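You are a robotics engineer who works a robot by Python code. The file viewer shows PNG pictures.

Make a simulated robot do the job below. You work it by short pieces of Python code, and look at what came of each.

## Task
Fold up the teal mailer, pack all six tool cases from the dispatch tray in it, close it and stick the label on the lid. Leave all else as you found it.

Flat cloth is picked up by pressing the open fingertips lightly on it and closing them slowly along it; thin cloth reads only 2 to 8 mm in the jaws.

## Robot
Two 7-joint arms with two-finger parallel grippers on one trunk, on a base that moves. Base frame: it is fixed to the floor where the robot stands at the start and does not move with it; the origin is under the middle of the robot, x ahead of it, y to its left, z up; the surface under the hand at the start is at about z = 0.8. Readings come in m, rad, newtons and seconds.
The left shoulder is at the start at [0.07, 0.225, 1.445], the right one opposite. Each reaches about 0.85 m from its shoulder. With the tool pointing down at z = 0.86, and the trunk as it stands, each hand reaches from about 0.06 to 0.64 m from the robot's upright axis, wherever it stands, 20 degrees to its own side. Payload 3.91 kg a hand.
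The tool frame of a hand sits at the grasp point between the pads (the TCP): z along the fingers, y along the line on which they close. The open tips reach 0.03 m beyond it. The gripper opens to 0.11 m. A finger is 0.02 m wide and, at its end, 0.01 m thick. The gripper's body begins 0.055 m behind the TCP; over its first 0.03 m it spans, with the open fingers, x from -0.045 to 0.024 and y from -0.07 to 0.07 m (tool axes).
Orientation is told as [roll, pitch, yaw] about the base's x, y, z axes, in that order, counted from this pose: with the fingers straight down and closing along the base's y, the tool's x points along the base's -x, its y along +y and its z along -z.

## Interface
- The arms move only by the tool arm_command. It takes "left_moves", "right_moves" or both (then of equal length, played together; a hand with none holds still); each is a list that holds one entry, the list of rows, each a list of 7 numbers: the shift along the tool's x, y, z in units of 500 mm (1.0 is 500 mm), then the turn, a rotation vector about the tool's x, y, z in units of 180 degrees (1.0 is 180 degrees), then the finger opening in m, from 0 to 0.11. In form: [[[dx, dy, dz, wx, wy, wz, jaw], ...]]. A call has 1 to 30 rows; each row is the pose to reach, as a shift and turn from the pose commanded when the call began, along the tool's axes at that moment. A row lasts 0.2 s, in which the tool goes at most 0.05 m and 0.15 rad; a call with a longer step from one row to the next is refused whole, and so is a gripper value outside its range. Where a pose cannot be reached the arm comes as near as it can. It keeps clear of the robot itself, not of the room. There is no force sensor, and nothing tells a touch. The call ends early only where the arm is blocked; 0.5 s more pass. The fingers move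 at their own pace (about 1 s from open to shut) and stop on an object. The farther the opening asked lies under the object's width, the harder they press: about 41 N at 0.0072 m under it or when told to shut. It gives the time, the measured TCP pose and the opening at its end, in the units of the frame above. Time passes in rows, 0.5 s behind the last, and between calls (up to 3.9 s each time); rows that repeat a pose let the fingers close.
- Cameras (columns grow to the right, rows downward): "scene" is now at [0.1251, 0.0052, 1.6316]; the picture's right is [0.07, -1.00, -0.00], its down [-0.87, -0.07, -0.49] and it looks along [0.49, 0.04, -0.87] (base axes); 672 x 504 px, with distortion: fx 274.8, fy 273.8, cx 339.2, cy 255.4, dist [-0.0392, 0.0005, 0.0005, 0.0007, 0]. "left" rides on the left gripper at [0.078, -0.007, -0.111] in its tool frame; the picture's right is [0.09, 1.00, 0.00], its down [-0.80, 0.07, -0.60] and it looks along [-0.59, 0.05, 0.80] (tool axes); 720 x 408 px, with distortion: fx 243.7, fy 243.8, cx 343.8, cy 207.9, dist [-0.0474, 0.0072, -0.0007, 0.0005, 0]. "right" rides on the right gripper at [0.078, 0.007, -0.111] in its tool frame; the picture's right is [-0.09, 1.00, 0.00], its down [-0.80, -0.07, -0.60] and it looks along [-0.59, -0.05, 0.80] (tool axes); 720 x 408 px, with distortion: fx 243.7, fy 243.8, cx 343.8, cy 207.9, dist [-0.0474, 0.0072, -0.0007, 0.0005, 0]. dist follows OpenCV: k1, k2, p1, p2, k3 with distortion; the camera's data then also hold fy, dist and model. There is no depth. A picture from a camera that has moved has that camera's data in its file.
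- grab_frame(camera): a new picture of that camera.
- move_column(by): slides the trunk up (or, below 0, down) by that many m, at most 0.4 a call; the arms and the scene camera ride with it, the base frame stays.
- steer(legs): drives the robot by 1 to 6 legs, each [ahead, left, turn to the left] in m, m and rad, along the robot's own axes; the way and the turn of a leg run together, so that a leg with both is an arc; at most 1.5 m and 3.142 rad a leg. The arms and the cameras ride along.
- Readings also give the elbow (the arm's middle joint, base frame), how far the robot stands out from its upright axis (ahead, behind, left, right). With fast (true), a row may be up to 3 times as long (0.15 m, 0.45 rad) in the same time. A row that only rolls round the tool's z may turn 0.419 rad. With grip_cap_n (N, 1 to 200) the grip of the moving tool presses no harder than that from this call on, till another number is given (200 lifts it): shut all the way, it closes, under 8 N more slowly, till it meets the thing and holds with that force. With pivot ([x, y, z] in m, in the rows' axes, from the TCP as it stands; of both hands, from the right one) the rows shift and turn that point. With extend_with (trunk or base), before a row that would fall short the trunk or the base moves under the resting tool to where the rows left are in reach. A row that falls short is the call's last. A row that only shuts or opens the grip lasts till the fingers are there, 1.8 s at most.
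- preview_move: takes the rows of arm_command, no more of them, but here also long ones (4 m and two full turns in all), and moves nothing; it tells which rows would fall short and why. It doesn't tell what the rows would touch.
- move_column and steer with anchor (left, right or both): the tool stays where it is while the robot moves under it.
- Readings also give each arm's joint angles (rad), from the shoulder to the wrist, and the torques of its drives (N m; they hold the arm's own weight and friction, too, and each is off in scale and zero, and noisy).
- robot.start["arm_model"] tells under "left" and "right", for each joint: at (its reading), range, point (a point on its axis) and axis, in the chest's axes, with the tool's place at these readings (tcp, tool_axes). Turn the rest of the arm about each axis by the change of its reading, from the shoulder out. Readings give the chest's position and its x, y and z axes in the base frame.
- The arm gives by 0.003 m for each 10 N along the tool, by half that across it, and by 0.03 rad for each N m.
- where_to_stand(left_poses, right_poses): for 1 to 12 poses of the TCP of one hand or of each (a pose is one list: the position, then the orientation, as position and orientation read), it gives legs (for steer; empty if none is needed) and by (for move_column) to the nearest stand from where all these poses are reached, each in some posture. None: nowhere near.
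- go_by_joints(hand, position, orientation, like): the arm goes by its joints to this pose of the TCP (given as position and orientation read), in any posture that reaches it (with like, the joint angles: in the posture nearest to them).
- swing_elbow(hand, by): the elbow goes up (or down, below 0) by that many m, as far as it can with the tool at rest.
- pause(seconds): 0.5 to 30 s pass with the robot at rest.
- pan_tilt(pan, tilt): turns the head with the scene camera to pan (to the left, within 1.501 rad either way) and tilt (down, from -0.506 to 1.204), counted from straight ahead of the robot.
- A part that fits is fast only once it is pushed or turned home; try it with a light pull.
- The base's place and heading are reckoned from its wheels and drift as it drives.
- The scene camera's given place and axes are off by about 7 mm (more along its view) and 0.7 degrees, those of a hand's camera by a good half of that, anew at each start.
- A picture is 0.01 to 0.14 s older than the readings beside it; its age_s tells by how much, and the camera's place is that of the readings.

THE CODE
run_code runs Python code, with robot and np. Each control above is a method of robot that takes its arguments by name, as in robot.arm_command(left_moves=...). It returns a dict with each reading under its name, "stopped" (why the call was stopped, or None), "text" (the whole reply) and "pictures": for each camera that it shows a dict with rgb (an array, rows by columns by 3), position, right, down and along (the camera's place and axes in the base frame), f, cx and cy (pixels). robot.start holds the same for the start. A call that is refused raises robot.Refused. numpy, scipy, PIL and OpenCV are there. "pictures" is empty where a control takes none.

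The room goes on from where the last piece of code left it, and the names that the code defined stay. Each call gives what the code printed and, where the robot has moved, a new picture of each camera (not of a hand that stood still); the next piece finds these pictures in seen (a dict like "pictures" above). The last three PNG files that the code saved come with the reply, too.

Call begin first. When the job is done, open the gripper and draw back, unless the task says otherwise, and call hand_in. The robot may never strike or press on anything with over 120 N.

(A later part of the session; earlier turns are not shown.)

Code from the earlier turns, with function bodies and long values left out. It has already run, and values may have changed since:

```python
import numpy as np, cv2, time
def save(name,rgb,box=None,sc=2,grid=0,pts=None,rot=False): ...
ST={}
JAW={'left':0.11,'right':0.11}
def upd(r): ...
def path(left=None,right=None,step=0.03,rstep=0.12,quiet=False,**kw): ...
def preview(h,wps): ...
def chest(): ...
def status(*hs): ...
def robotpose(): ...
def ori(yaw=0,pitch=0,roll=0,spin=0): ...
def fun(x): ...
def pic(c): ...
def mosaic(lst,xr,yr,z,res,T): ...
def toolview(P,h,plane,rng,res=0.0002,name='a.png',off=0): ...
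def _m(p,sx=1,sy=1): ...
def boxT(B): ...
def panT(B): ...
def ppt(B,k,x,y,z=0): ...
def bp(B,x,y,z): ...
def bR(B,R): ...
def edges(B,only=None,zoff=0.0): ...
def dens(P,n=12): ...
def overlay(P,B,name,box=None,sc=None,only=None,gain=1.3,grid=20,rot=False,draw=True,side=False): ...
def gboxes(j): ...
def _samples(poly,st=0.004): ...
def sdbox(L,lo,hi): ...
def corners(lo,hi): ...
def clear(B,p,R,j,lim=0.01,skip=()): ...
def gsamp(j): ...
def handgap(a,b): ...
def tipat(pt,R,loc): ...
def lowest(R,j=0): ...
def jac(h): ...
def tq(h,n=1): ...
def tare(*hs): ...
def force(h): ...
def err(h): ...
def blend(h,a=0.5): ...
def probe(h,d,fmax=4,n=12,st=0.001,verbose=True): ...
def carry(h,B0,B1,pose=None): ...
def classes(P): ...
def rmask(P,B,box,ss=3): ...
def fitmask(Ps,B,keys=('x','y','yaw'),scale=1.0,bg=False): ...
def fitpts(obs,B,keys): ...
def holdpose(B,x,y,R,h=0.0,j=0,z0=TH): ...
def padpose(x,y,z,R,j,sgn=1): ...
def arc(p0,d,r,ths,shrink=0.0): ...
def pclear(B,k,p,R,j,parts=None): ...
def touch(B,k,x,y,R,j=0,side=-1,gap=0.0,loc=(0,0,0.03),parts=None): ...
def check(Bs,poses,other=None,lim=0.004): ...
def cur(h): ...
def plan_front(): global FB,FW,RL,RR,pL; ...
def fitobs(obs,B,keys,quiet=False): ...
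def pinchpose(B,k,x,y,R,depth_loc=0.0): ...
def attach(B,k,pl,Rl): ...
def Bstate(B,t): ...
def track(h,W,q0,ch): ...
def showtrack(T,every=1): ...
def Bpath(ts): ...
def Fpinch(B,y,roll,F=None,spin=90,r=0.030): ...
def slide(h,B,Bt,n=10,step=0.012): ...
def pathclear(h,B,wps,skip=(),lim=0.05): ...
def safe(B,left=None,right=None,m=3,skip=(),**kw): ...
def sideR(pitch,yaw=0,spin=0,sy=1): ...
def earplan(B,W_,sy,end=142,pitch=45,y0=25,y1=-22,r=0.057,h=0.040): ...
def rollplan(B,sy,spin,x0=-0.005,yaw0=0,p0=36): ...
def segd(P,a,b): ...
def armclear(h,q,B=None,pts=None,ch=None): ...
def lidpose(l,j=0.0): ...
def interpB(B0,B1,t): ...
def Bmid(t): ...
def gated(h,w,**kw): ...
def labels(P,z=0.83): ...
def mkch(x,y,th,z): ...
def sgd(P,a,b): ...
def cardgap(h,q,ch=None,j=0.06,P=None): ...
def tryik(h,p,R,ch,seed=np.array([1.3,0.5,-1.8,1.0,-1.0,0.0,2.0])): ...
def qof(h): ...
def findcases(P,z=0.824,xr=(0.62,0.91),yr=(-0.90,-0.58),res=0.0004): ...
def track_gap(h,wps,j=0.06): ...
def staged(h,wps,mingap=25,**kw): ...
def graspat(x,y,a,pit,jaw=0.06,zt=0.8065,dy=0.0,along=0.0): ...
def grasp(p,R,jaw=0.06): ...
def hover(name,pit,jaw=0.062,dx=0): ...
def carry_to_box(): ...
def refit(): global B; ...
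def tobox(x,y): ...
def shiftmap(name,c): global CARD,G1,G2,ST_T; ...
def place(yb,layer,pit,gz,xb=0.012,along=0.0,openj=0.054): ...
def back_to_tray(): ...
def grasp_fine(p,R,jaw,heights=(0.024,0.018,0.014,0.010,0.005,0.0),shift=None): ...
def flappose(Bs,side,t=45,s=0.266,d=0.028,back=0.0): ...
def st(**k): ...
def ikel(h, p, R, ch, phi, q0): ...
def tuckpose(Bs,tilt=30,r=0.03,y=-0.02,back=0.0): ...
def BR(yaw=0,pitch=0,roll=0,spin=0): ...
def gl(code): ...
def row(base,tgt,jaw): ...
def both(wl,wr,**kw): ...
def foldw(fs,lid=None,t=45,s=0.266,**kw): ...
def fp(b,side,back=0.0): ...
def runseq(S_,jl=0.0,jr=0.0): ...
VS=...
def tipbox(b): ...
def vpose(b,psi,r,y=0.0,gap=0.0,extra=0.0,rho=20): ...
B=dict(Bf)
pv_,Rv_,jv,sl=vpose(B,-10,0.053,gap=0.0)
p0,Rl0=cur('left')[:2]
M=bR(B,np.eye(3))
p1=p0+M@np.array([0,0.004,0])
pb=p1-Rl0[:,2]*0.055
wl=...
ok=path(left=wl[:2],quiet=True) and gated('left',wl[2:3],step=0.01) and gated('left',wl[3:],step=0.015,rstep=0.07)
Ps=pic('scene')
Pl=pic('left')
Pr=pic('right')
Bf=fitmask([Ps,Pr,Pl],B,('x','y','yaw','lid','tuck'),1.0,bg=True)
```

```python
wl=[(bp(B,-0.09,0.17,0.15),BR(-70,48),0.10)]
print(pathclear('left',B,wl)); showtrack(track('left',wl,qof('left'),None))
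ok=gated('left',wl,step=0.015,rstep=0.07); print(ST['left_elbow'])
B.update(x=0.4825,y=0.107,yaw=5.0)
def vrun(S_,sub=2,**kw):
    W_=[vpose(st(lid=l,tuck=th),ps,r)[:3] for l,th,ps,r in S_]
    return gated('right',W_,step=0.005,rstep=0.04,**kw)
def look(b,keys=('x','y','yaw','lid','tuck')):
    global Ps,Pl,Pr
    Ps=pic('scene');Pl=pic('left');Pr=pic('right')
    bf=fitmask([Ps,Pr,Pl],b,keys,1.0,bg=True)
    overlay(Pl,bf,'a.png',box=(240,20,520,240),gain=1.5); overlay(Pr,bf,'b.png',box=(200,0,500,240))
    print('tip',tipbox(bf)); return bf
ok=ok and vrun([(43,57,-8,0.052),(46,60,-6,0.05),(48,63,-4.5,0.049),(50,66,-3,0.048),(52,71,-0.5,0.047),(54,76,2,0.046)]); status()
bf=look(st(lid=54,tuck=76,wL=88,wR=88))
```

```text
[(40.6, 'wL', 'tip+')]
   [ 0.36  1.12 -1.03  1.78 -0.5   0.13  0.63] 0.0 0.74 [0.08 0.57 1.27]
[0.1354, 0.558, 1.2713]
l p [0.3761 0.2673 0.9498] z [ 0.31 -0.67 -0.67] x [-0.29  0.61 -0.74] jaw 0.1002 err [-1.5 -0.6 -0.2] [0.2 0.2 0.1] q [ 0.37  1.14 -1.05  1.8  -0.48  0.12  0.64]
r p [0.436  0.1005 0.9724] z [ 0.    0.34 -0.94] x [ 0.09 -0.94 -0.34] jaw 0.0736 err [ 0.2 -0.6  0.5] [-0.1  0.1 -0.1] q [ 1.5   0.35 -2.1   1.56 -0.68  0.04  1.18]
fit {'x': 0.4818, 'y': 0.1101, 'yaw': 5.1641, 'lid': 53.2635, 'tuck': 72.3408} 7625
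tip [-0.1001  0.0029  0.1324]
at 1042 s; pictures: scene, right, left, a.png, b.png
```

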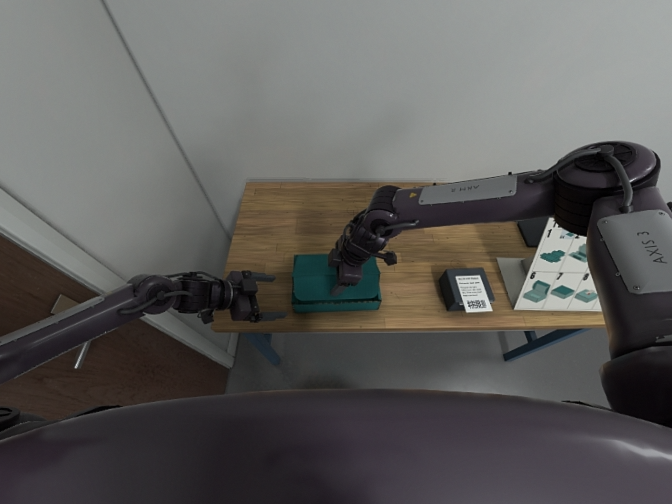

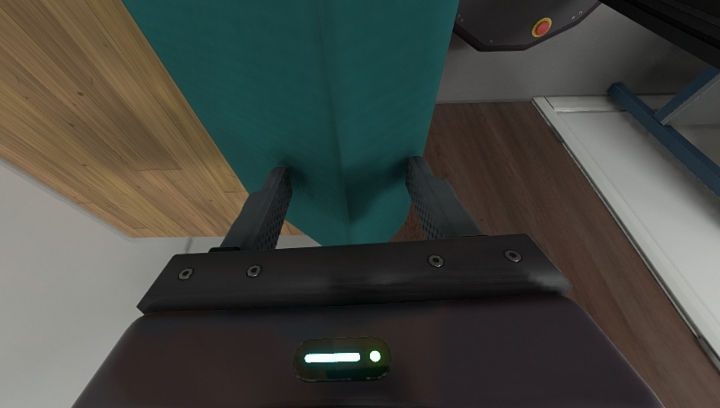

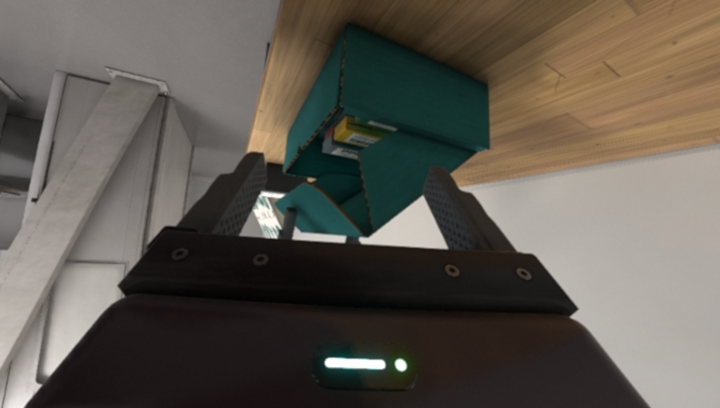

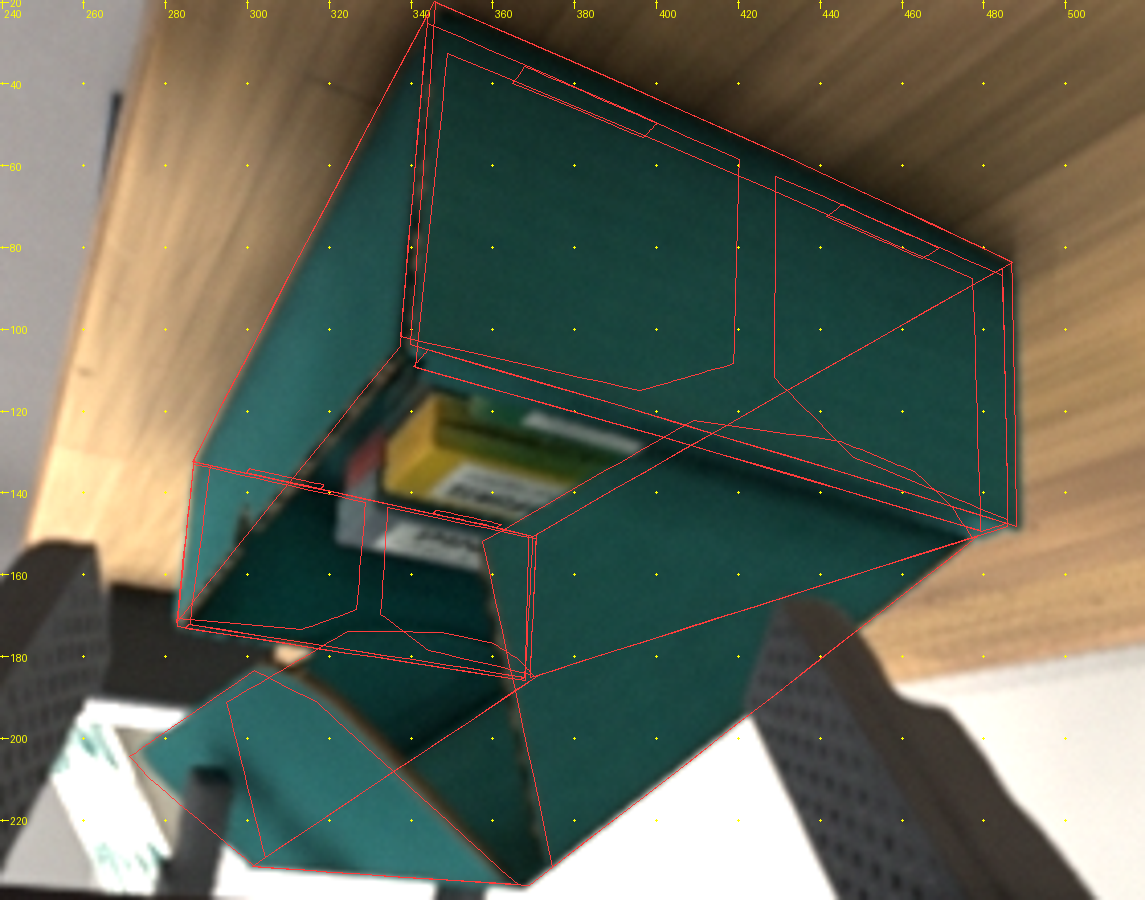

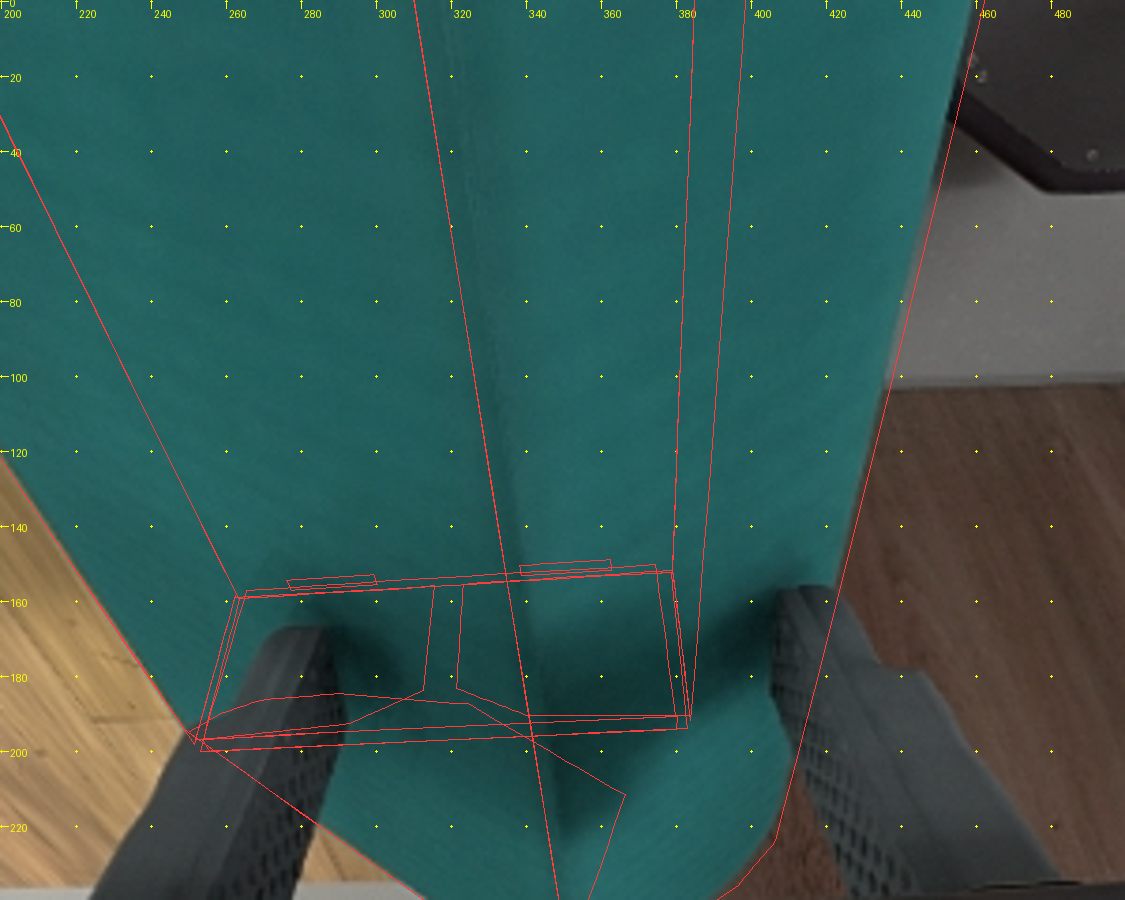

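```python
ok=vrun([(55.5,82,4.5,0.045),(57,89,7,0.044),(58.5,96,9,0.0435),(60,102,11,0.043)]); status()
bf=look(st(lid=60,tuck=99,wL=88,wR=88))
```

```text
l p [0.3762 0.2674 0.9499] z [ 0.31 -0.67 -0.67] x [-0.29  0.61 -0.74] jaw 0.1002 err [-1.4 -0.5 -0.1] [0.2 0.2 0.1] q [ 0.38  1.14 -1.05  1.8  -0.48  0.12  0.64]
r p [0.4391 0.1014 0.9517] z [ 0.14  0.36 -0.92] x [ 0.15 -0.93 -0.34] jaw 0.0688 err [0.4 0.1 1.5] [0.2 0.4 0.2] q [ 1.46  0.37 -2.13  1.6  -0.57 -0.15  1.11]
fit {'x': 0.4891, 'y': 0.1109, 'yaw': 5.3381, 'lid': 60.2625, 'tuck': 88.0883} 5094
tip [-0.0852  0.0028  0.0978]
at 1044 s; pictures: scene, right, a.png, b.png
```

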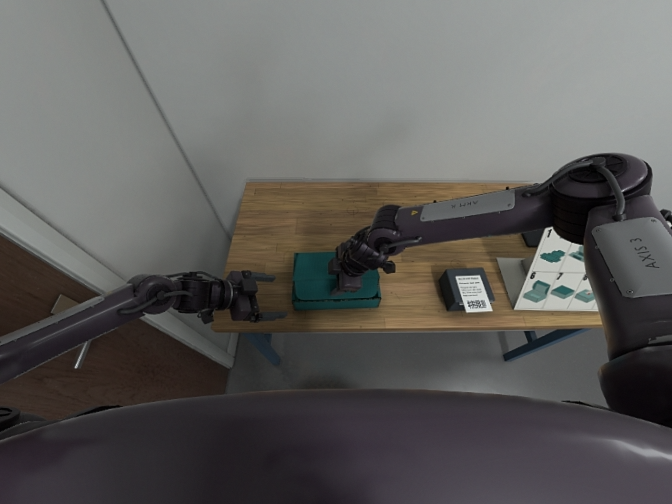

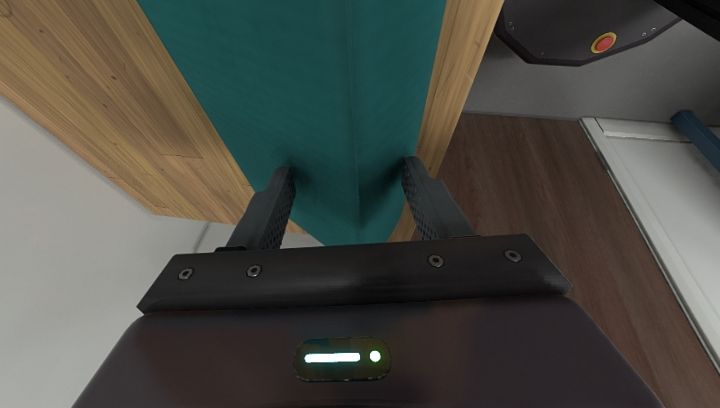

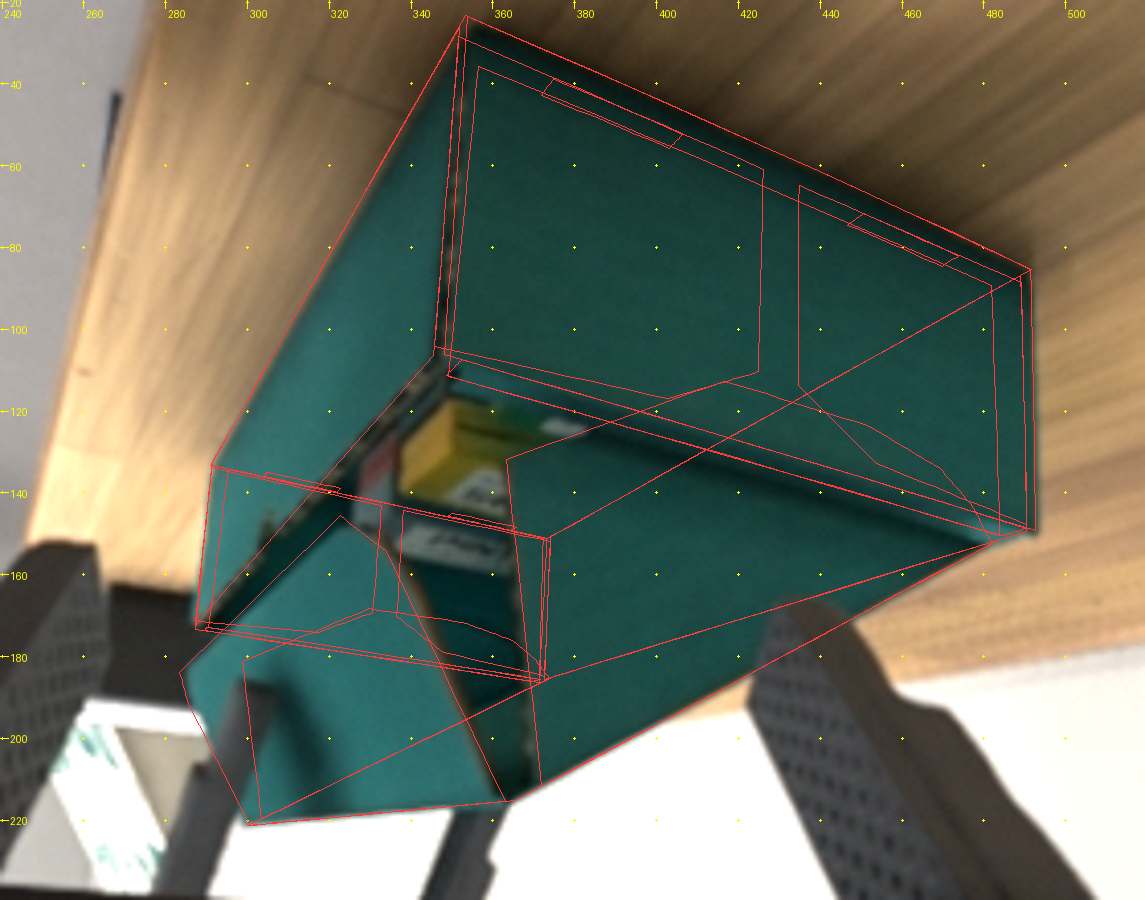

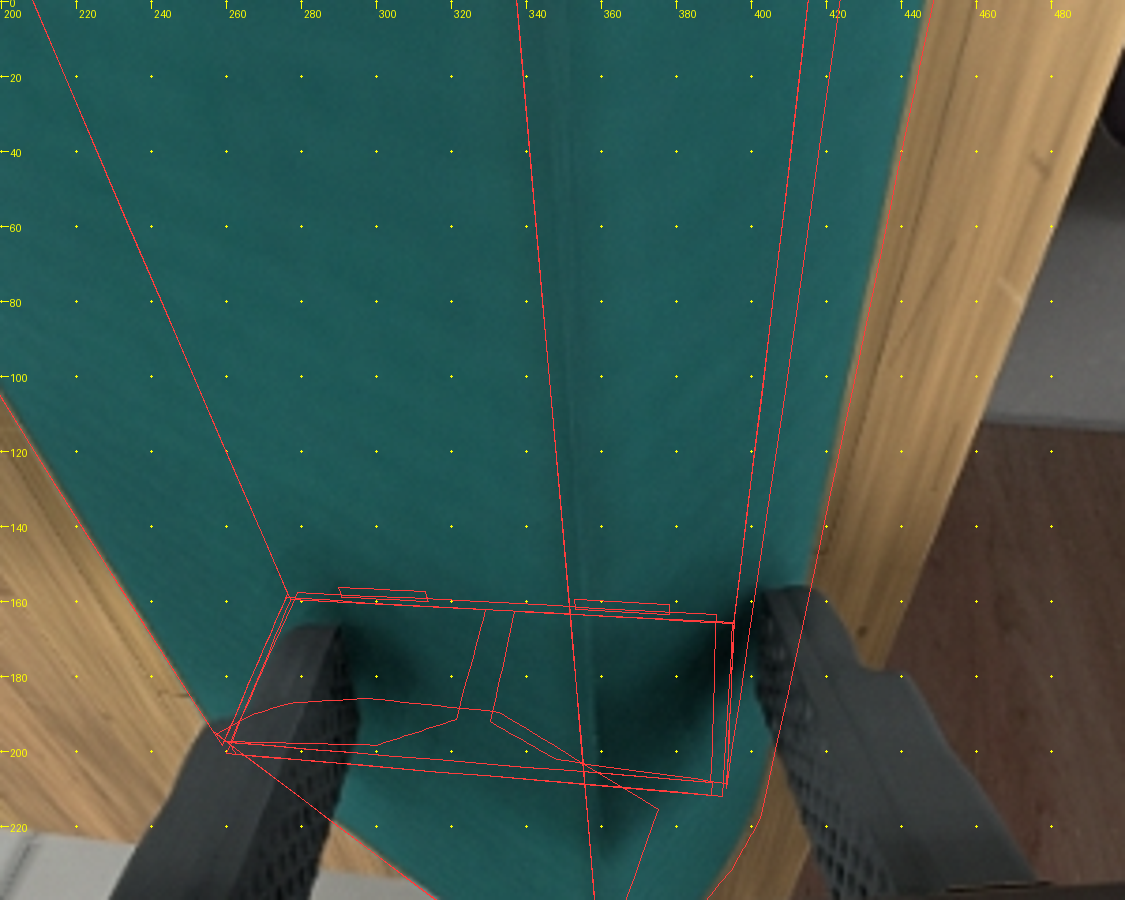

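```python
print(JAW)
B=dict(bf); B.update(y=0.1095,tuck=89)
def backstop(b,gap=0.0,z=0.072,y=0.05,pit=6):
    R=ori(b['yaw'],pit,0,0); e=bp(b,0.0836+gap,y,z)   # hinge edge
    return e-R[:,0]*0.010,R
pb_,Rb_=backstop(B,0.008); print(pb_,clear(B,pb_,Rb_,0.10,0.03),handgap((pb_,Rb_,0.10),cur('right')[:2]+(0.069,)))
for l,th,ps,r in VS[5:]:
    b=st(lid=l,tuck=th); print(handgap((pb_,Rb_,0.10),vpose(b,ps,r)[:3]),clear(b,pb_,Rb_,0.1,0.02))
wl=[(bp(B,-0.02,0.22,0.19),BR(-40,30),0.10),(bp(B,0.09,0.19,0.17),BR(-10,12),0.10),(pb_+[0.004,0.0,0.05],Rb_,0.10),(pb_,Rb_,0.10)]
print(pathclear('left',B,wl)); print(preview('left',wl))
for dz in (0,-0.08):
    c_=chest(); ch=(c_[0]+[0,0,dz],c_[1])
    print(dz,tryik('left',pb_,Rb_,ch)); print([np.round(tryik('right',*vpose(st(lid=l,tuck=th),ps,r)[:2],ch,qof('right'))[0],2) for l,th,ps,r in VS[5::3]])
```

```text
{'left': 0.1, 'right': np.float64(0.06573451174631918)}
[0.5856 0.1687 0.873 ] {'B': ('fin+', 7.1), 'lid': ('fin-', 7.1), 'eBL': ('fin+', 11.1), 'SL': ('fin+', 13.8), 'spL': ('fin+', 12.4), 'IL': ('fin+', 12.8), 'wL': ('fin+', 8.9)} 15.4
13.7 {'B': ('fin+', 7.1), 'lid': ('fin+', 7.1), 'eBL': ('fin+', 11.1), 'SL': ('fin+', 13.8), 'spL': ('fin+', 12.4), 'IL': ('fin+', 12.8), 'wL': ('fin+', 8.9)}
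14.7 {'B': ('fin+', 7.1), 'lid': ('fin-', 7.1), 'eBL': ('fin+', 11.1), 'SL': ('fin+', 13.8), 'spL': ('fin+', 12.4), 'IL': ('fin+', 12.8), 'wL': ('fin+', 8.9)}
17.8 {'B': ('fin+', 7.1), 'lid': ('fin+', 7.1), 'eBL': ('fin+', 11.1), 'SL': ('fin+', 13.8), 'spL': ('fin+', 12.4), 'IL': ('fin+', 12.8), 'wL': ('fin+', 9.0)}
20.4 {'B': ('fin+', 7.1), 'lid': ('fin-', 7.1), 'eBL': ('fin+', 11.1), 'SL': ('fin+', 13.8), 'spL': ('fin+', 12.4), 'IL': ('fin+', 12.8), 'wL': ('fin+', 9.1)}
[(34.3, 'lid', 'tip-'), (45.0, 'lid', 'tip-'), (24.1, 'B', 'tip-'), (7.1, 'B', 'fin+')]
every row is in reach
0 (array([ 1.1398, -0.2597, -2.5456,  0.2169, -0.747 ,  0.5321,  2.5974]), np.float64(0.0038342941914440765))
[array([ 1.46,  0.35, -2.14,  1.57, -0.57, -0.14,  1.1 ]), array([ 1.41,  0.34, -2.17,  1.54, -0.49, -0.2 ,  1.06])]
-0.08 (array([ 1.2921, -0.0529, -1.8221,  0.5074, -1.1295, -0.0006,  2.2164]), np.float64(0.00010508334692506634))
[array([ 1.62,  0.42, -2.06,  1.74, -0.71, -0.1 ,  1.2 ]), array([ 1.57,  0.41, -2.09,  1.73, -0.64, -0.18,  1.16])]
at 1044 s; pictures: scene
```

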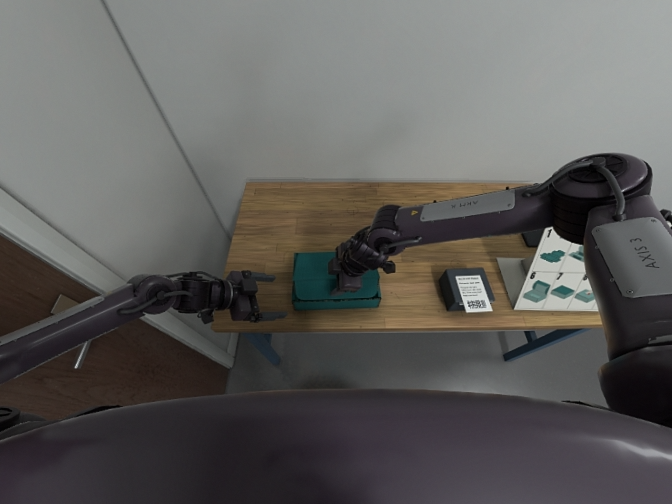

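```python
import inspect
status()
print(B)
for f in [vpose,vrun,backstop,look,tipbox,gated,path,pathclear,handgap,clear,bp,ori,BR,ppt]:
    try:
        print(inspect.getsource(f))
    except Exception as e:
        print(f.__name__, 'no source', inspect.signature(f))
```

```text
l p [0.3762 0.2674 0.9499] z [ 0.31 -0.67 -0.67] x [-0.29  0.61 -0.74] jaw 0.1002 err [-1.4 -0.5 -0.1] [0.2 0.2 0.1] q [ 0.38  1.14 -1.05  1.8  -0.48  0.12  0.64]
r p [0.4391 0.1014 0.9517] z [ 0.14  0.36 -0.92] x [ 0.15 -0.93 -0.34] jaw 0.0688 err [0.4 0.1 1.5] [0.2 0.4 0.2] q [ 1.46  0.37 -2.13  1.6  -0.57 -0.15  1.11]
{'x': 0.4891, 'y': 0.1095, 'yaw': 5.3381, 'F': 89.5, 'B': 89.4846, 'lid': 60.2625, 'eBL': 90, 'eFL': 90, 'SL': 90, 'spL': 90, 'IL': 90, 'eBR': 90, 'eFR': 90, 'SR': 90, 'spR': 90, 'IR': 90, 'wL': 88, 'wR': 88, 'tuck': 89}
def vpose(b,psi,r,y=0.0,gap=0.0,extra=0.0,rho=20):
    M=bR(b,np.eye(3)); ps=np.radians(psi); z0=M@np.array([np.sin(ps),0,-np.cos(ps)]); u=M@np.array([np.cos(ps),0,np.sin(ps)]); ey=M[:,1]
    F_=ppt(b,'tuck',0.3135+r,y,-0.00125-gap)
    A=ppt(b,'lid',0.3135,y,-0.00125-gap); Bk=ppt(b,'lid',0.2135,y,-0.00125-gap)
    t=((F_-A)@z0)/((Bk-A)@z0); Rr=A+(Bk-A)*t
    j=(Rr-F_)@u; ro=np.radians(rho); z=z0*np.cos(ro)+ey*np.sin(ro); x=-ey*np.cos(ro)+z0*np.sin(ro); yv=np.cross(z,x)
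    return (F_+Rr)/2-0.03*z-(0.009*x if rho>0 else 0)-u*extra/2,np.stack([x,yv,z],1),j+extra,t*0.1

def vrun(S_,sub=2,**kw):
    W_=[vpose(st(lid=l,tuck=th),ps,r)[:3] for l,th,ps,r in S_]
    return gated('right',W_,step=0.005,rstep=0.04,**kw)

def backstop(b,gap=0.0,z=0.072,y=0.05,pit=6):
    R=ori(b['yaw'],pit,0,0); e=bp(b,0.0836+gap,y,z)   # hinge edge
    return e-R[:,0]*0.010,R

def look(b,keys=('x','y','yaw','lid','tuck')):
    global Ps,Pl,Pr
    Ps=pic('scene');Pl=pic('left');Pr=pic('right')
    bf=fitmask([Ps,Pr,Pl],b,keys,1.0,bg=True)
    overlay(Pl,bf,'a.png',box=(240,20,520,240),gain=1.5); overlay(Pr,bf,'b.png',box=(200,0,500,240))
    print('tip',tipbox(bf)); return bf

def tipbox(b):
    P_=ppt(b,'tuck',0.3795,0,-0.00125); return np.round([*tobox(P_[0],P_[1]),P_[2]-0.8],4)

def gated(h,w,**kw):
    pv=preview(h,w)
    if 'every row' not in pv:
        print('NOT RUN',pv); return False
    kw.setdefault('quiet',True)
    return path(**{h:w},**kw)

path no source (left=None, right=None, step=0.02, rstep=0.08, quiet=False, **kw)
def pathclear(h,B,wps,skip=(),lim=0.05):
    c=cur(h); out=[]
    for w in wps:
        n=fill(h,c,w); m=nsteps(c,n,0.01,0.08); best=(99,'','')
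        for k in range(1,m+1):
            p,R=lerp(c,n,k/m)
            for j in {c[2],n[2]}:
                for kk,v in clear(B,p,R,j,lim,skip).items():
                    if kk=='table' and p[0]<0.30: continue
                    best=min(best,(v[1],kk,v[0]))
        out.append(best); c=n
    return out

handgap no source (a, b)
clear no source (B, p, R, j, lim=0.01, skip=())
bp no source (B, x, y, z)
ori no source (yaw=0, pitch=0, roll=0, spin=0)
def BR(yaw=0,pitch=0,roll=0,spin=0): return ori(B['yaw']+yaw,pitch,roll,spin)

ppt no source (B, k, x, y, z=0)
at 1044 s; pictures: none, as the robot has not moved
```

```python
b=look(B)
print(b)
save('c.png',Ps,None,1.5)
```

```text
fit {'x': 0.489, 'y': 0.1112, 'yaw': 5.1324, 'lid': 60.2507, 'tuck': 88.3661} 4887
tip [-0.0917  0.002   0.0976]
{'x': 0.489, 'y': 0.1112, 'yaw': 5.1324, 'F': 89.5, 'B': 89.4846, 'lid': 60.2507, 'eBL': 90, 'eFL': 90, 'SL': 90, 'spL': 90, 'IL': 90, 'eBR': 90, 'eFR': 90, 'SR': 90, 'spR': 90, 'IR': 90, 'wL': 88, 'wR': 88, 'tuck': 88.3661}
at 1044 s; pictures: a.png, b.png, c.png
```

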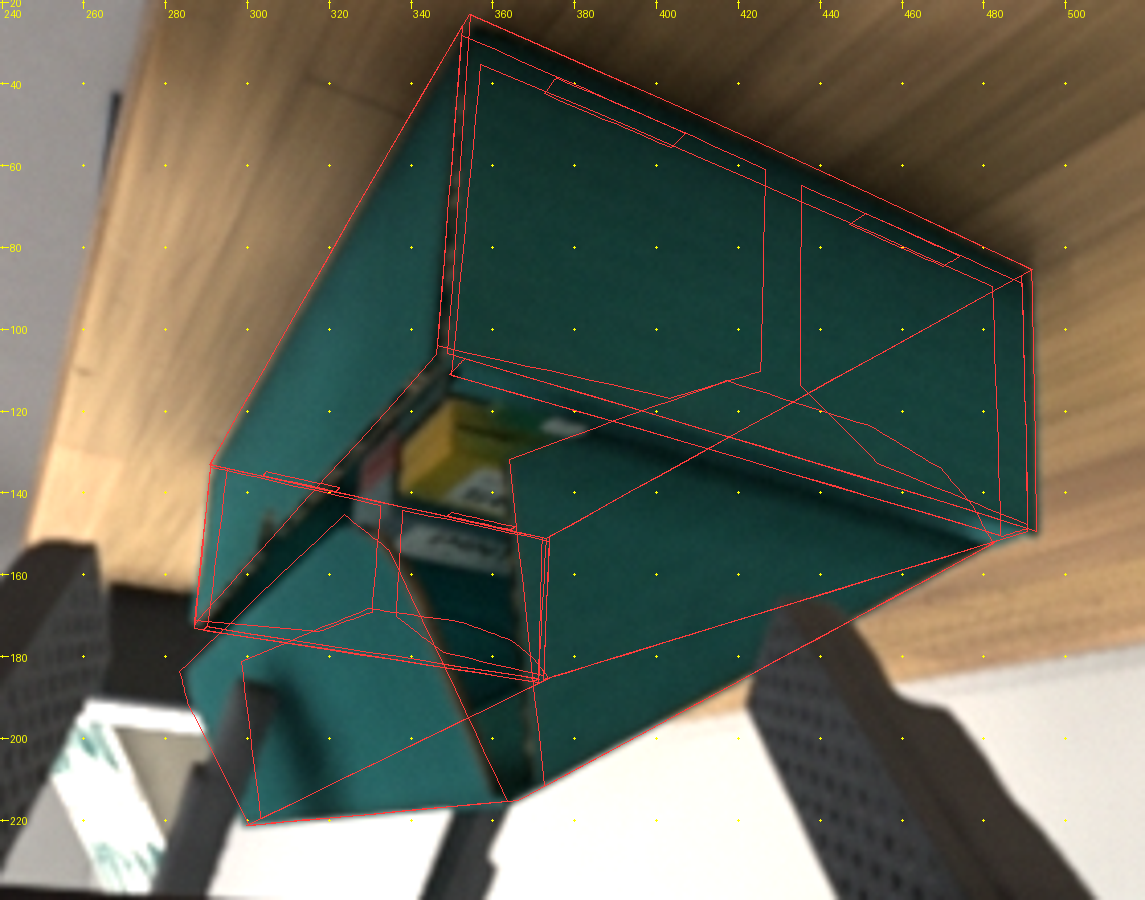

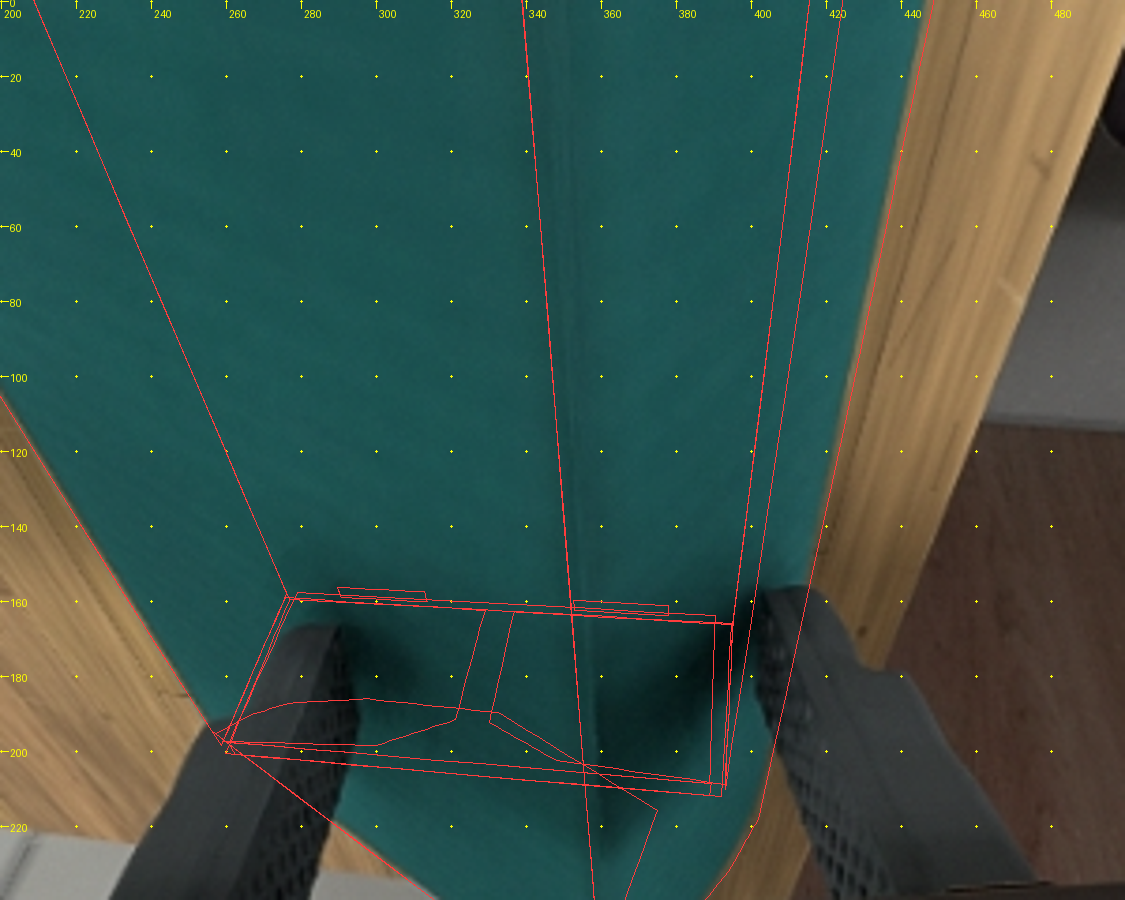

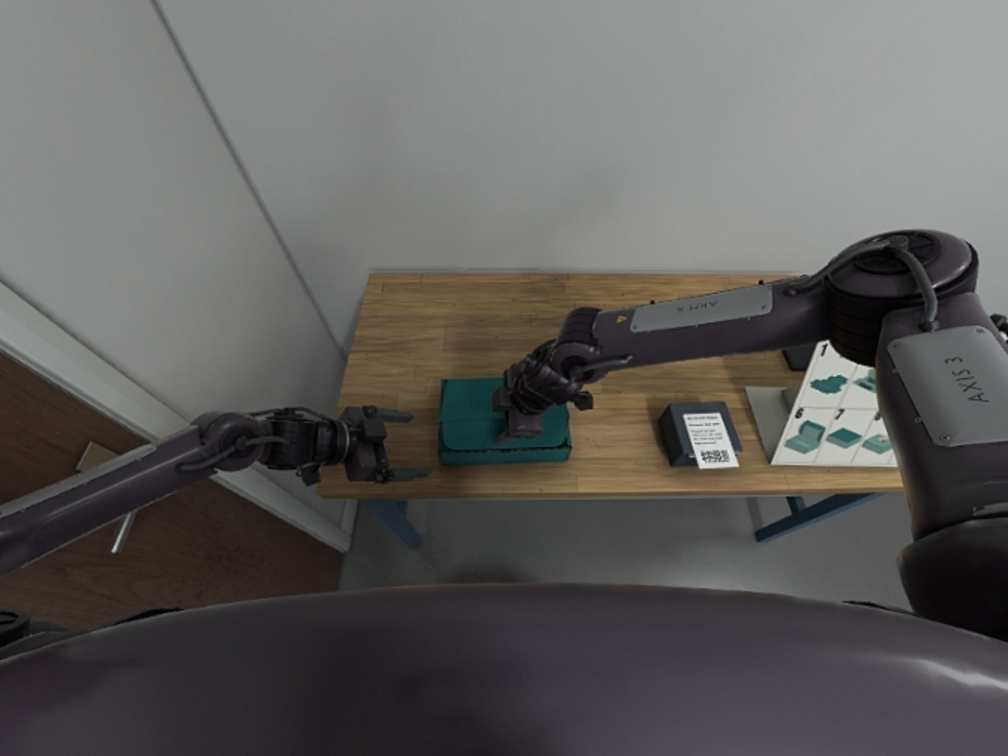

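```python
B=b
def backstop2(b,gap=0.0,z=0.060,y=0.05,pit=6,lean=20):
    M=bR(b,np.eye(3))
    from scipy.spatial.transform import Rotation as Ro
    R=M@Ro.from_rotvec([0,-np.radians(pit),0]).as_matrix()@Ro.from_rotvec([-np.radians(lean),0,0]).as_matrix()@ori(0,0,0,0)
    e=bp(b,0.0836+gap,y,z)
    return e+M[:,0]*0.010,R
for lean in (0,15,25):
  for y in (0.04,0.055):
    for pit in (0,6):
        p,R=backstop2(B,0.004,0.065,y,pit,lean)
        gaps=[handgap((p,R,0.10),vpose(st(lid=l,tuck=th),ps,r)[:3]) for l,th,ps,r in [(60,89,5,.045),(60,102,11,.043),(62,109,14,.042),(70,109,14,.039)]]
        print(lean,y,pit,np.round(R[:,2],2),np.round(gaps,3),clear(B,p,R,0.10,0.03))
```

```text
0 0.04 0 [ 0.  0. -1.] [ 6.8  5.4  6.7 11.2] {'B': ('fin-', 3.2), 'lid': ('fin+', 3.2), 'eBL': ('fin+', 18.1), 'SL': ('fin+', 21.2), 'spL': ('fin+', 16.0), 'IL': ('fin+', 16.3), 'wL': ('fin+', 10.9)}
0 0.04 6 [ 0.1   0.01 -0.99] [3.4 2.8 3.3 9.1] {'B': ('fin-', 2.4), 'lid': ('fin+', 2.4), 'eBL': ('fin+', 17.9), 'SL': ('fin+', 21.0), 'spL': ('fin+', 15.6), 'IL': ('fin+', 15.8), 'wL': ('fin+', 10.4)}
0 0.055 0 [ 0.  0. -1.] [20.9 19.5 20.5 26.1] {'B': ('fin-', 3.2), 'lid': ('fin+', 3.2), 'eBL': ('fin+', 4.7), 'SL': ('fin+', 7.5), 'spL': ('fin+', 7.6), 'IL': ('fin+', 8.1), 'wL': ('fin+', 5.1)}
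0 0.055 6 [ 0.1   0.01 -0.99] [17.5 16.5 17.4 22.9] {'B': ('fin-', 2.4), 'lid': ('fin+', 2.4), 'eBL': ('fin+', 4.2), 'SL': ('fin+', 6.9), 'spL': ('fin+', 6.7), 'IL': ('fin+', 7.2), 'wL': ('fin+', 4.1)}
15 0.04 0 [ 0.02 -0.26 -0.97] [31.1 29.7 30.7 36.2] {'base': ('tip+', 18.2), 'B': ('fin+', 3.2), 'lid': ('fin+', 3.2), 'eBL': ('fin+', 14.0), 'SL': ('fin+', 16.4), 'spL': ('fin+', 12.2), 'IL': ('fin+', 12.5), 'wL': ('fin+', 7.3), 'table': ('tip+', 20.5)}
15 0.04 6 [ 0.12 -0.25 -0.96] [27.7 26.5 27.6 33. ] {'base': ('tip+', 19.3), 'B': ('fin+', 2.4), 'lid': ('fin+', 2.4), 'eBL': ('fin+', 13.5), 'SL': ('fin+', 15.7), 'spL': ('fin+', 11.2), 'IL': ('fin+', 11.5), 'wL': ('fin+', 6.3), 'table': ('tip+', 19.7)}
15 0.055 0 [ 0.02 -0.26 -0.97] [45.2 43.8 44.8 50.3] {'base': ('tip+', 18.2), 'B': ('tip-', 3.2), 'lid': ('fin+', 3.2), 'eBL': ('fin+', 3.2), 'SL': ('fin+', 4.6), 'spL': ('fin+', 7.6), 'IL': ('fin+', 8.1), 'wL': ('fin+', 5.1), 'table': ('tip+', 20.5)}
15 0.055 6 [ 0.12 -0.25 -0.96] [41.8 40.5 41.7 47.5] {'base': ('tip+', 19.3), 'B': ('tip-', 2.4), 'lid': ('fin+', 2.4), 'eBL': ('fin+', 2.6), 'SL': ('fin+', 3.6), 'spL': ('fin+', 6.7), 'IL': ('fin+', 7.2), 'wL': ('fin+', 4.1), 'table': ('tip+', 19.7)}
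25 0.04 0 [ 0.04 -0.42 -0.91] [46.2 44.8 45.7 51.3] {'base': ('tip+', 10.7), 'B': ('tip-', 3.2), 'lid': ('fin+', 3.2), 'eBL': ('fin+', 8.7), 'SL': ('fin+', 10.5), 'spL': ('fin+', 8.5), 'IL': ('fin+', 9.0), 'wL': ('fin+', 5.1), 'table': ('tip+', 12.5)}
25 0.04 6 [ 0.13 -0.41 -0.9 ] [42.8 41.4 42.6 48.5] {'base': ('tip+', 13.4), 'B': ('tip-', 2.4), 'lid': ('cam', -0.5), 'eBL': ('fin+', 7.8), 'SL': ('fin+', 9.4), 'spL': ('fin+', 7.3), 'IL': ('fin+', 7.8), 'wL': ('fin+', 4.1), 'table': ('tip+', 11.7)}
25 0.055 0 [ 0.04 -0.42 -0.91] [60.3 58.8 59.8 65.6] {'base': ('tip+', 10.7), 'B': ('tip-', 3.2), 'lid': ('tip-', 3.2), 'eBL': ('fin+', 3.2), 'SL': ('fin+', 4.1), 'spL': ('fin+', 7.6), 'IL': ('fin+', 8.1), 'wL': ('fin+', 5.1), 'table': ('tip+', 12.5)}
25 0.055 6 [ 0.13 -0.41 -0.9 ] [55.9 55.6 56.6 62.4] {'base': ('tip+', 13.4), 'B': ('tip-', 2.4), 'lid': ('cam', 0.1), 'eBL': ('fin+', 2.6), 'SL': ('fin+', 3.2), 'spL': ('fin+', 6.7), 'IL': ('fin+', 7.2), 'wL': ('cam', 0.1), 'table': ('tip+', 11.7)}
at 1044 s; pictures: none, as the robot has not moved
```

```python
print(robotpose() if callable(robotpose) else robotpose)
print(chest())
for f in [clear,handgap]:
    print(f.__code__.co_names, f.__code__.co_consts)
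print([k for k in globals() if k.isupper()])
```

```text
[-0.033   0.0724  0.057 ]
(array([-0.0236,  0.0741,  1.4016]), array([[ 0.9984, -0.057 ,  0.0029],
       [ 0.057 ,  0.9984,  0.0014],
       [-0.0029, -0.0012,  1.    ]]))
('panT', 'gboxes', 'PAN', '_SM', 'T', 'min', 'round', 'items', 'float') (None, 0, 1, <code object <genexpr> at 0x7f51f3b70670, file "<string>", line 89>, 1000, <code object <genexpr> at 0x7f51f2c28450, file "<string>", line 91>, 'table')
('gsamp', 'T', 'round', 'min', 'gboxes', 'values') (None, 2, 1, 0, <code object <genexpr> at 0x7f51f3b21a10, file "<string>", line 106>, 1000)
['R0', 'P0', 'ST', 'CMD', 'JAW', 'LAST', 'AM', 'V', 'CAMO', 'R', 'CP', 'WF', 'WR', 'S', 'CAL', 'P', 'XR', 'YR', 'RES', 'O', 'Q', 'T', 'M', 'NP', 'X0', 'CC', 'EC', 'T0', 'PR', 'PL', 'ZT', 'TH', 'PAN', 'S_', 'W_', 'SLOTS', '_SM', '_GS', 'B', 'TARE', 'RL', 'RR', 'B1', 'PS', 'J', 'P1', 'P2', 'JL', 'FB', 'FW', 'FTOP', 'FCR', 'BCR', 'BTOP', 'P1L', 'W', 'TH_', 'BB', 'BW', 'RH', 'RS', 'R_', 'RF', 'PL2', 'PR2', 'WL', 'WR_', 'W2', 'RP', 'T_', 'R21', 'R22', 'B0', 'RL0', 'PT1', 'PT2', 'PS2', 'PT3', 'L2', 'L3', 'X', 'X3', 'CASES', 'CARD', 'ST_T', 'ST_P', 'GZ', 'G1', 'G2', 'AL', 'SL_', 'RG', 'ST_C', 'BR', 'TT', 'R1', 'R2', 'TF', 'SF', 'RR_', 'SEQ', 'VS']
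at 1044 s; pictures: none, as the robot has not moved
```

```python
pb_,Rb_=backstop2(B,0.008,0.065,0.045,4,15)
print(clear(B,pb_,Rb_,0.10,0.03))
print({k:v for k,v in gboxes(pb_,Rb_,0.10).items()} if False else '')
c0=chest()
def chs(dx=0,dz=0):
    return (c0[0]+np.array([dx,0,dz]),c0[1])
pL,RL_,jL=cur('left')
from scipy.spatial.transform import Rotation as Ro, Slerp
def slerpR(Ra,Rb,t): return Slerp([0,1],Ro.from_matrix([Ra,Rb]))(t).as_matrix()
wl=[(bp(B,-0.02,0.21,0.17),slerpR(RL_,Rb_,0.4),0.10),(bp(B,0.11,0.18,0.16),slerpR(RL_,Rb_,0.85),0.10),(pb_+bR(B,np.eye(3))@np.array([0.02,0.03,0.07]),Rb_,0.10),(pb_+bR(B,np.eye(3))@np.array([0.006,0.0,0.0]),Rb_,0.10),(pb_,Rb_,0.10)]
print(pathclear('left',B,wl))
for dx,dz in [(0,0),(0,-0.06),(0,-0.1),(0.05,-0.06)]:
    try:
        T_=track('left',wl,qof('left'),chs(dx,dz)); print(dx,dz); showtrack(T_,every=8)
    except Exception as e: print('err',e)
```

```text
{'base': ('tip+', 20.7), 'B': ('fin+', 6.6), 'lid': ('fin+', 6.6), 'eBL': ('fin+', 11.2), 'SL': ('fin+', 13.4), 'spL': ('fin+', 11.9), 'IL': ('fin+', 12.4), 'wL': ('fin+', 8.5), 'table': ('tip+', 19.9)}

[(27.9, 'lid', 'tip-'), (34.2, 'lid', 'tip-'), (35.1, 'B', 'tip+'), (12.6, 'B', 'fin+'), (6.6, 'B', 'fin+')]
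0 0
   [ 0.58  1.03 -0.97  1.64 -0.81 -0.05  1.16] 0.0 0.65 [0.12 0.56 1.27]
0 -0.06
   [ 0.65  1.11 -0.93  1.77 -0.92 -0.04  1.28] 0.0 0.55 [0.11 0.57 1.23]
0 -0.1
   [ 0.71  1.15 -0.89  1.84 -0.99 -0.02  1.36] 0.0 0.47 [0.11 0.57 1.2 ]
0.05 -0.06
   [ 0.53  1.26 -0.91  1.95 -0.81 -0.05  1.32] 0.0 0.56 [0.13 0.59 1.25]
at 1044 s; pictures: none, as the robot has not moved
```

```python
for dx,dz in [(0,0),(0,-0.06),(0.05,-0.06)]:
    T_=track('left',wl,qof('left'),chs(dx,dz)); print(dx,dz); showtrack(T_,every=1)
print(preview('left',wl))
```

```text
0 0
   [ 0.58  1.03 -0.97  1.64 -0.81 -0.05  1.16] 0.0 0.65 [0.12 0.56 1.27]
   [ 1.02  0.45 -1.06  0.79 -1.16 -0.21  1.51] 0.0 0.3 [0.26 0.43 1.26]
   [ 1.22 -0.04 -1.77  0.24 -1.02  0.3   1.96] 0.0001 0.2 [0.31 0.29 1.3 ]
   [ 1.1  -0.17 -2.55  0.17 -0.45  0.73  2.68] 0.0016 0.02 [0.29 0.25 1.25]
   [ 1.13 -0.14 -2.47  0.26 -0.5   0.66  2.62] 0.0 0.1 [0.29 0.26 1.26]
0 -0.06
   [ 0.65  1.11 -0.93  1.77 -0.92 -0.04  1.28] 0.0 0.55 [0.11 0.57 1.23]
   [ 1.09  0.53 -1.07  0.95 -1.28 -0.21  1.65] 0.0 0.19 [0.26 0.45 1.23]
   [ 1.18  0.14 -1.13  0.51 -1.25 -0.28  1.78] 0.0 0.21 [0.31 0.34 1.24]
   [ 1.12 -0.07 -1.03  0.16 -1.07 -0.32  1.53] 0.0001 0.12 [0.3  0.28 1.22]
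   [ 1.07  0.01 -1.04  0.34 -1.09 -0.36  1.62] 0.0 0.31 [0.3  0.3  1.21]
0.05 -0.06
   [ 0.53  1.26 -0.91  1.95 -0.81 -0.05  1.32] 0.0 0.56 [0.13 0.59 1.25]
   [ 0.98  0.69 -1.04  1.27 -1.28 -0.23  1.79] 0.0 0.19 [0.28 0.49 1.22]
   [ 1.06  0.35 -1.11  0.98 -1.3  -0.34  2.01] 0.0 0.17 [0.33 0.4  1.21]
   [ 0.98  0.25 -1.18  0.85 -1.13 -0.35  1.93] 0.0 0.34 [0.33 0.37 1.18]
   [ 0.97  0.26 -1.18  0.89 -1.13 -0.36  1.94] 0.0 0.33 [0.32 0.38 1.18]
every row is in reach
at 1044 s; pictures: scene
```

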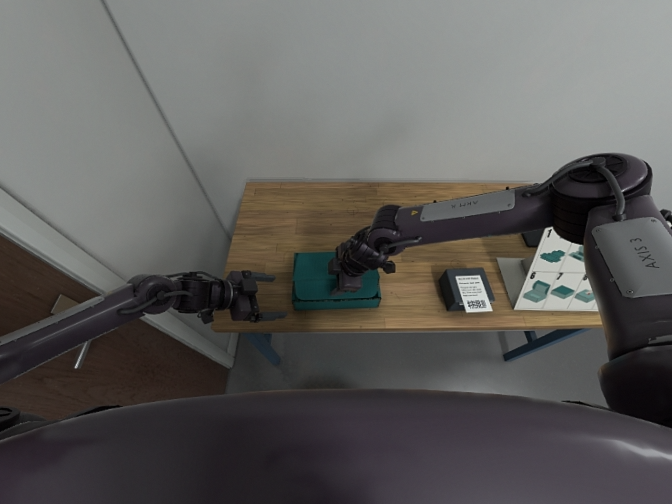

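```python
WR2=[vpose(st(lid=l,tuck=th),ps,r)[:3] for l,th,ps,r in [(60,89,5,.045),(60,102,11,.043),(62,109,14,.042),(70,109,14,.039)]]
for dx,dz in [(0.06,0),(0.08,0),(0.08,-0.04)]:
    print(dx,dz)
    showtrack(track('left',wl[1:],qof('left'),chs(dx,dz)))
    print(' right'); showtrack(track('right',WR2,qof('right'),chs(dx,dz)))
```

```text
0.06 0
   [ 0.87  0.66 -1.03  1.2  -1.16 -0.27  1.68] 0.0 0.3 [0.28 0.48 1.25]
   [ 0.95  0.31 -1.08  0.89 -1.18 -0.39  1.87] 0.0 0.28 [0.33 0.39 1.24]
   [ 0.89  0.17 -1.15  0.67 -1.   -0.35  1.75] 0.0 0.47 [0.32 0.35 1.22]
   [ 0.88  0.19 -1.15  0.72 -1.   -0.36  1.77] 0.0 0.47 [0.32 0.35 1.22]
 right
   [ 1.45  0.37 -2.13  1.69 -0.62 -0.15  1.19] 0.0 0.44 [ 0.4  -0.22  1.36]
   [ 1.44  0.38 -2.15  1.75 -0.56 -0.29  1.16] 0.0 0.41 [ 0.4  -0.23  1.36]
   [ 1.43  0.38 -2.17  1.76 -0.52 -0.36  1.14] 0.0 0.39 [ 0.4  -0.23  1.35]
   [ 1.4   0.37 -2.19  1.72 -0.48 -0.36  1.11] 0.0 0.38 [ 0.4  -0.22  1.34]
0.08 0
   [ 0.82  0.71 -1.02  1.31 -1.16 -0.28  1.72] 0.0 0.31 [0.28 0.5  1.25]
   [ 0.9   0.37 -1.08  1.03 -1.19 -0.41  1.93] 0.0 0.27 [0.33 0.41 1.23]
   [ 0.84  0.24 -1.16  0.83 -1.   -0.39  1.82] 0.0 0.46 [0.33 0.37 1.21]
   [ 0.83  0.26 -1.16  0.87 -1.01 -0.4   1.84] 0.0 0.46 [0.33 0.38 1.21]
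 right
   [ 1.44  0.38 -2.13  1.75 -0.62 -0.2   1.21] 0.0 0.43 [ 0.42 -0.23  1.35]
   [ 1.44  0.39 -2.16  1.81 -0.56 -0.34  1.18] 0.0 0.41 [ 0.42 -0.23  1.35]
   [ 1.42  0.39 -2.18  1.82 -0.51 -0.41  1.15] 0.0 0.39 [ 0.42 -0.23  1.35]
   [ 1.39  0.37 -2.2   1.77 -0.48 -0.41  1.13] 0.0 0.37 [ 0.42 -0.23  1.34]
0.08 -0.04
   [ 0.89  0.76 -1.02  1.4  -1.23 -0.26  1.81] 0.0 0.23 [0.28 0.51 1.22]
   [ 0.97  0.41 -1.1   1.13 -1.28 -0.39  2.05] 0.0 0.19 [0.34 0.42 1.21]
   [ 0.89  0.31 -1.18  0.99 -1.09 -0.39  1.96] 0.0 0.37 [0.34 0.39 1.18]
   [ 0.88  0.33 -1.17  1.02 -1.1  -0.4   1.97] 0.0 0.37 [0.33 0.39 1.18]
 right
   [ 1.52  0.41 -2.09  1.84 -0.69 -0.18  1.28] 0.0 0.47 [ 0.42 -0.24  1.34]
   [ 1.52  0.42 -2.12  1.9  -0.64 -0.32  1.26] 0.0 0.45 [ 0.42 -0.24  1.34]
   [ 1.51  0.42 -2.14  1.91 -0.6  -0.39  1.23] 0.0 0.43 [ 0.42 -0.24  1.33]
   [ 1.47  0.41 -2.16  1.87 -0.56 -0.4   1.2 ] 0.0 0.41 [ 0.42 -0.23  1.32]
at 1044 s; pictures: none, as the robot has not moved
```

```python
w0=wl[0]
print(pathclear('left',B,[w0,(w0[0]+np.array([0.09,0.005,0]),w0[1],0.10)]))
ok=gated('left',[w0],step=0.015)
print(ok)
if ok:
    r=robot.steer(legs=[[0.08,0,0]],anchor='right'); upd(r); print(r['stopped'], r['text'][:300])
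    status(); print(robotpose())
    b=look(B)
```

```text
[(27.9, 'lid', 'tip-'), (36.4, 'lid', 'tip-')]
True
None t: 1048.0
left_position: [0.5607, 0.2665, 0.9728]
left_orientation: [-0.253, -0.568, -0.658]
left_grip_width: 0.1002
left_joint angles: [0.557, 1.049, -0.948, 1.663, -0.812, -0.051, 1.155]
left_joint torques: [12.27, 7.31, 9.16, 3.97, 0.78, 0.3, -0.12]
left_elbow: [0.2487, 0.5406, 1.2697]
right_posi
l p [0.5287 0.3254 0.9728] z [ 0.31 -0.49 -0.82] x [-0.72  0.44 -0.54] jaw 0.1002 err [78.4  6.8  2.8] [-0.  -0.2 -0.1] q [ 0.56  1.05 -0.95  1.66 -0.81 -0.05  1.16]
r p [0.4377 0.1008 0.9525] z [ 0.14  0.36 -0.92] x [ 0.15 -0.93 -0.34] jaw 0.066 err [-1.1 -0.6  2.3] [0.1 0.3 0.1] q [ 1.44  0.43 -2.16  1.86 -0.56 -0.36  1.18]
[0.0527 0.0789 0.055 ]
fit {'x': 0.4891, 'y': 0.1076, 'yaw': 5.414, 'lid': 61.0106, 'tuck': 86.8614} 5265
tip [-0.0938 -0.0041  0.0962]
at 1048 s; pictures: scene, right, left, a.png, b.png
```

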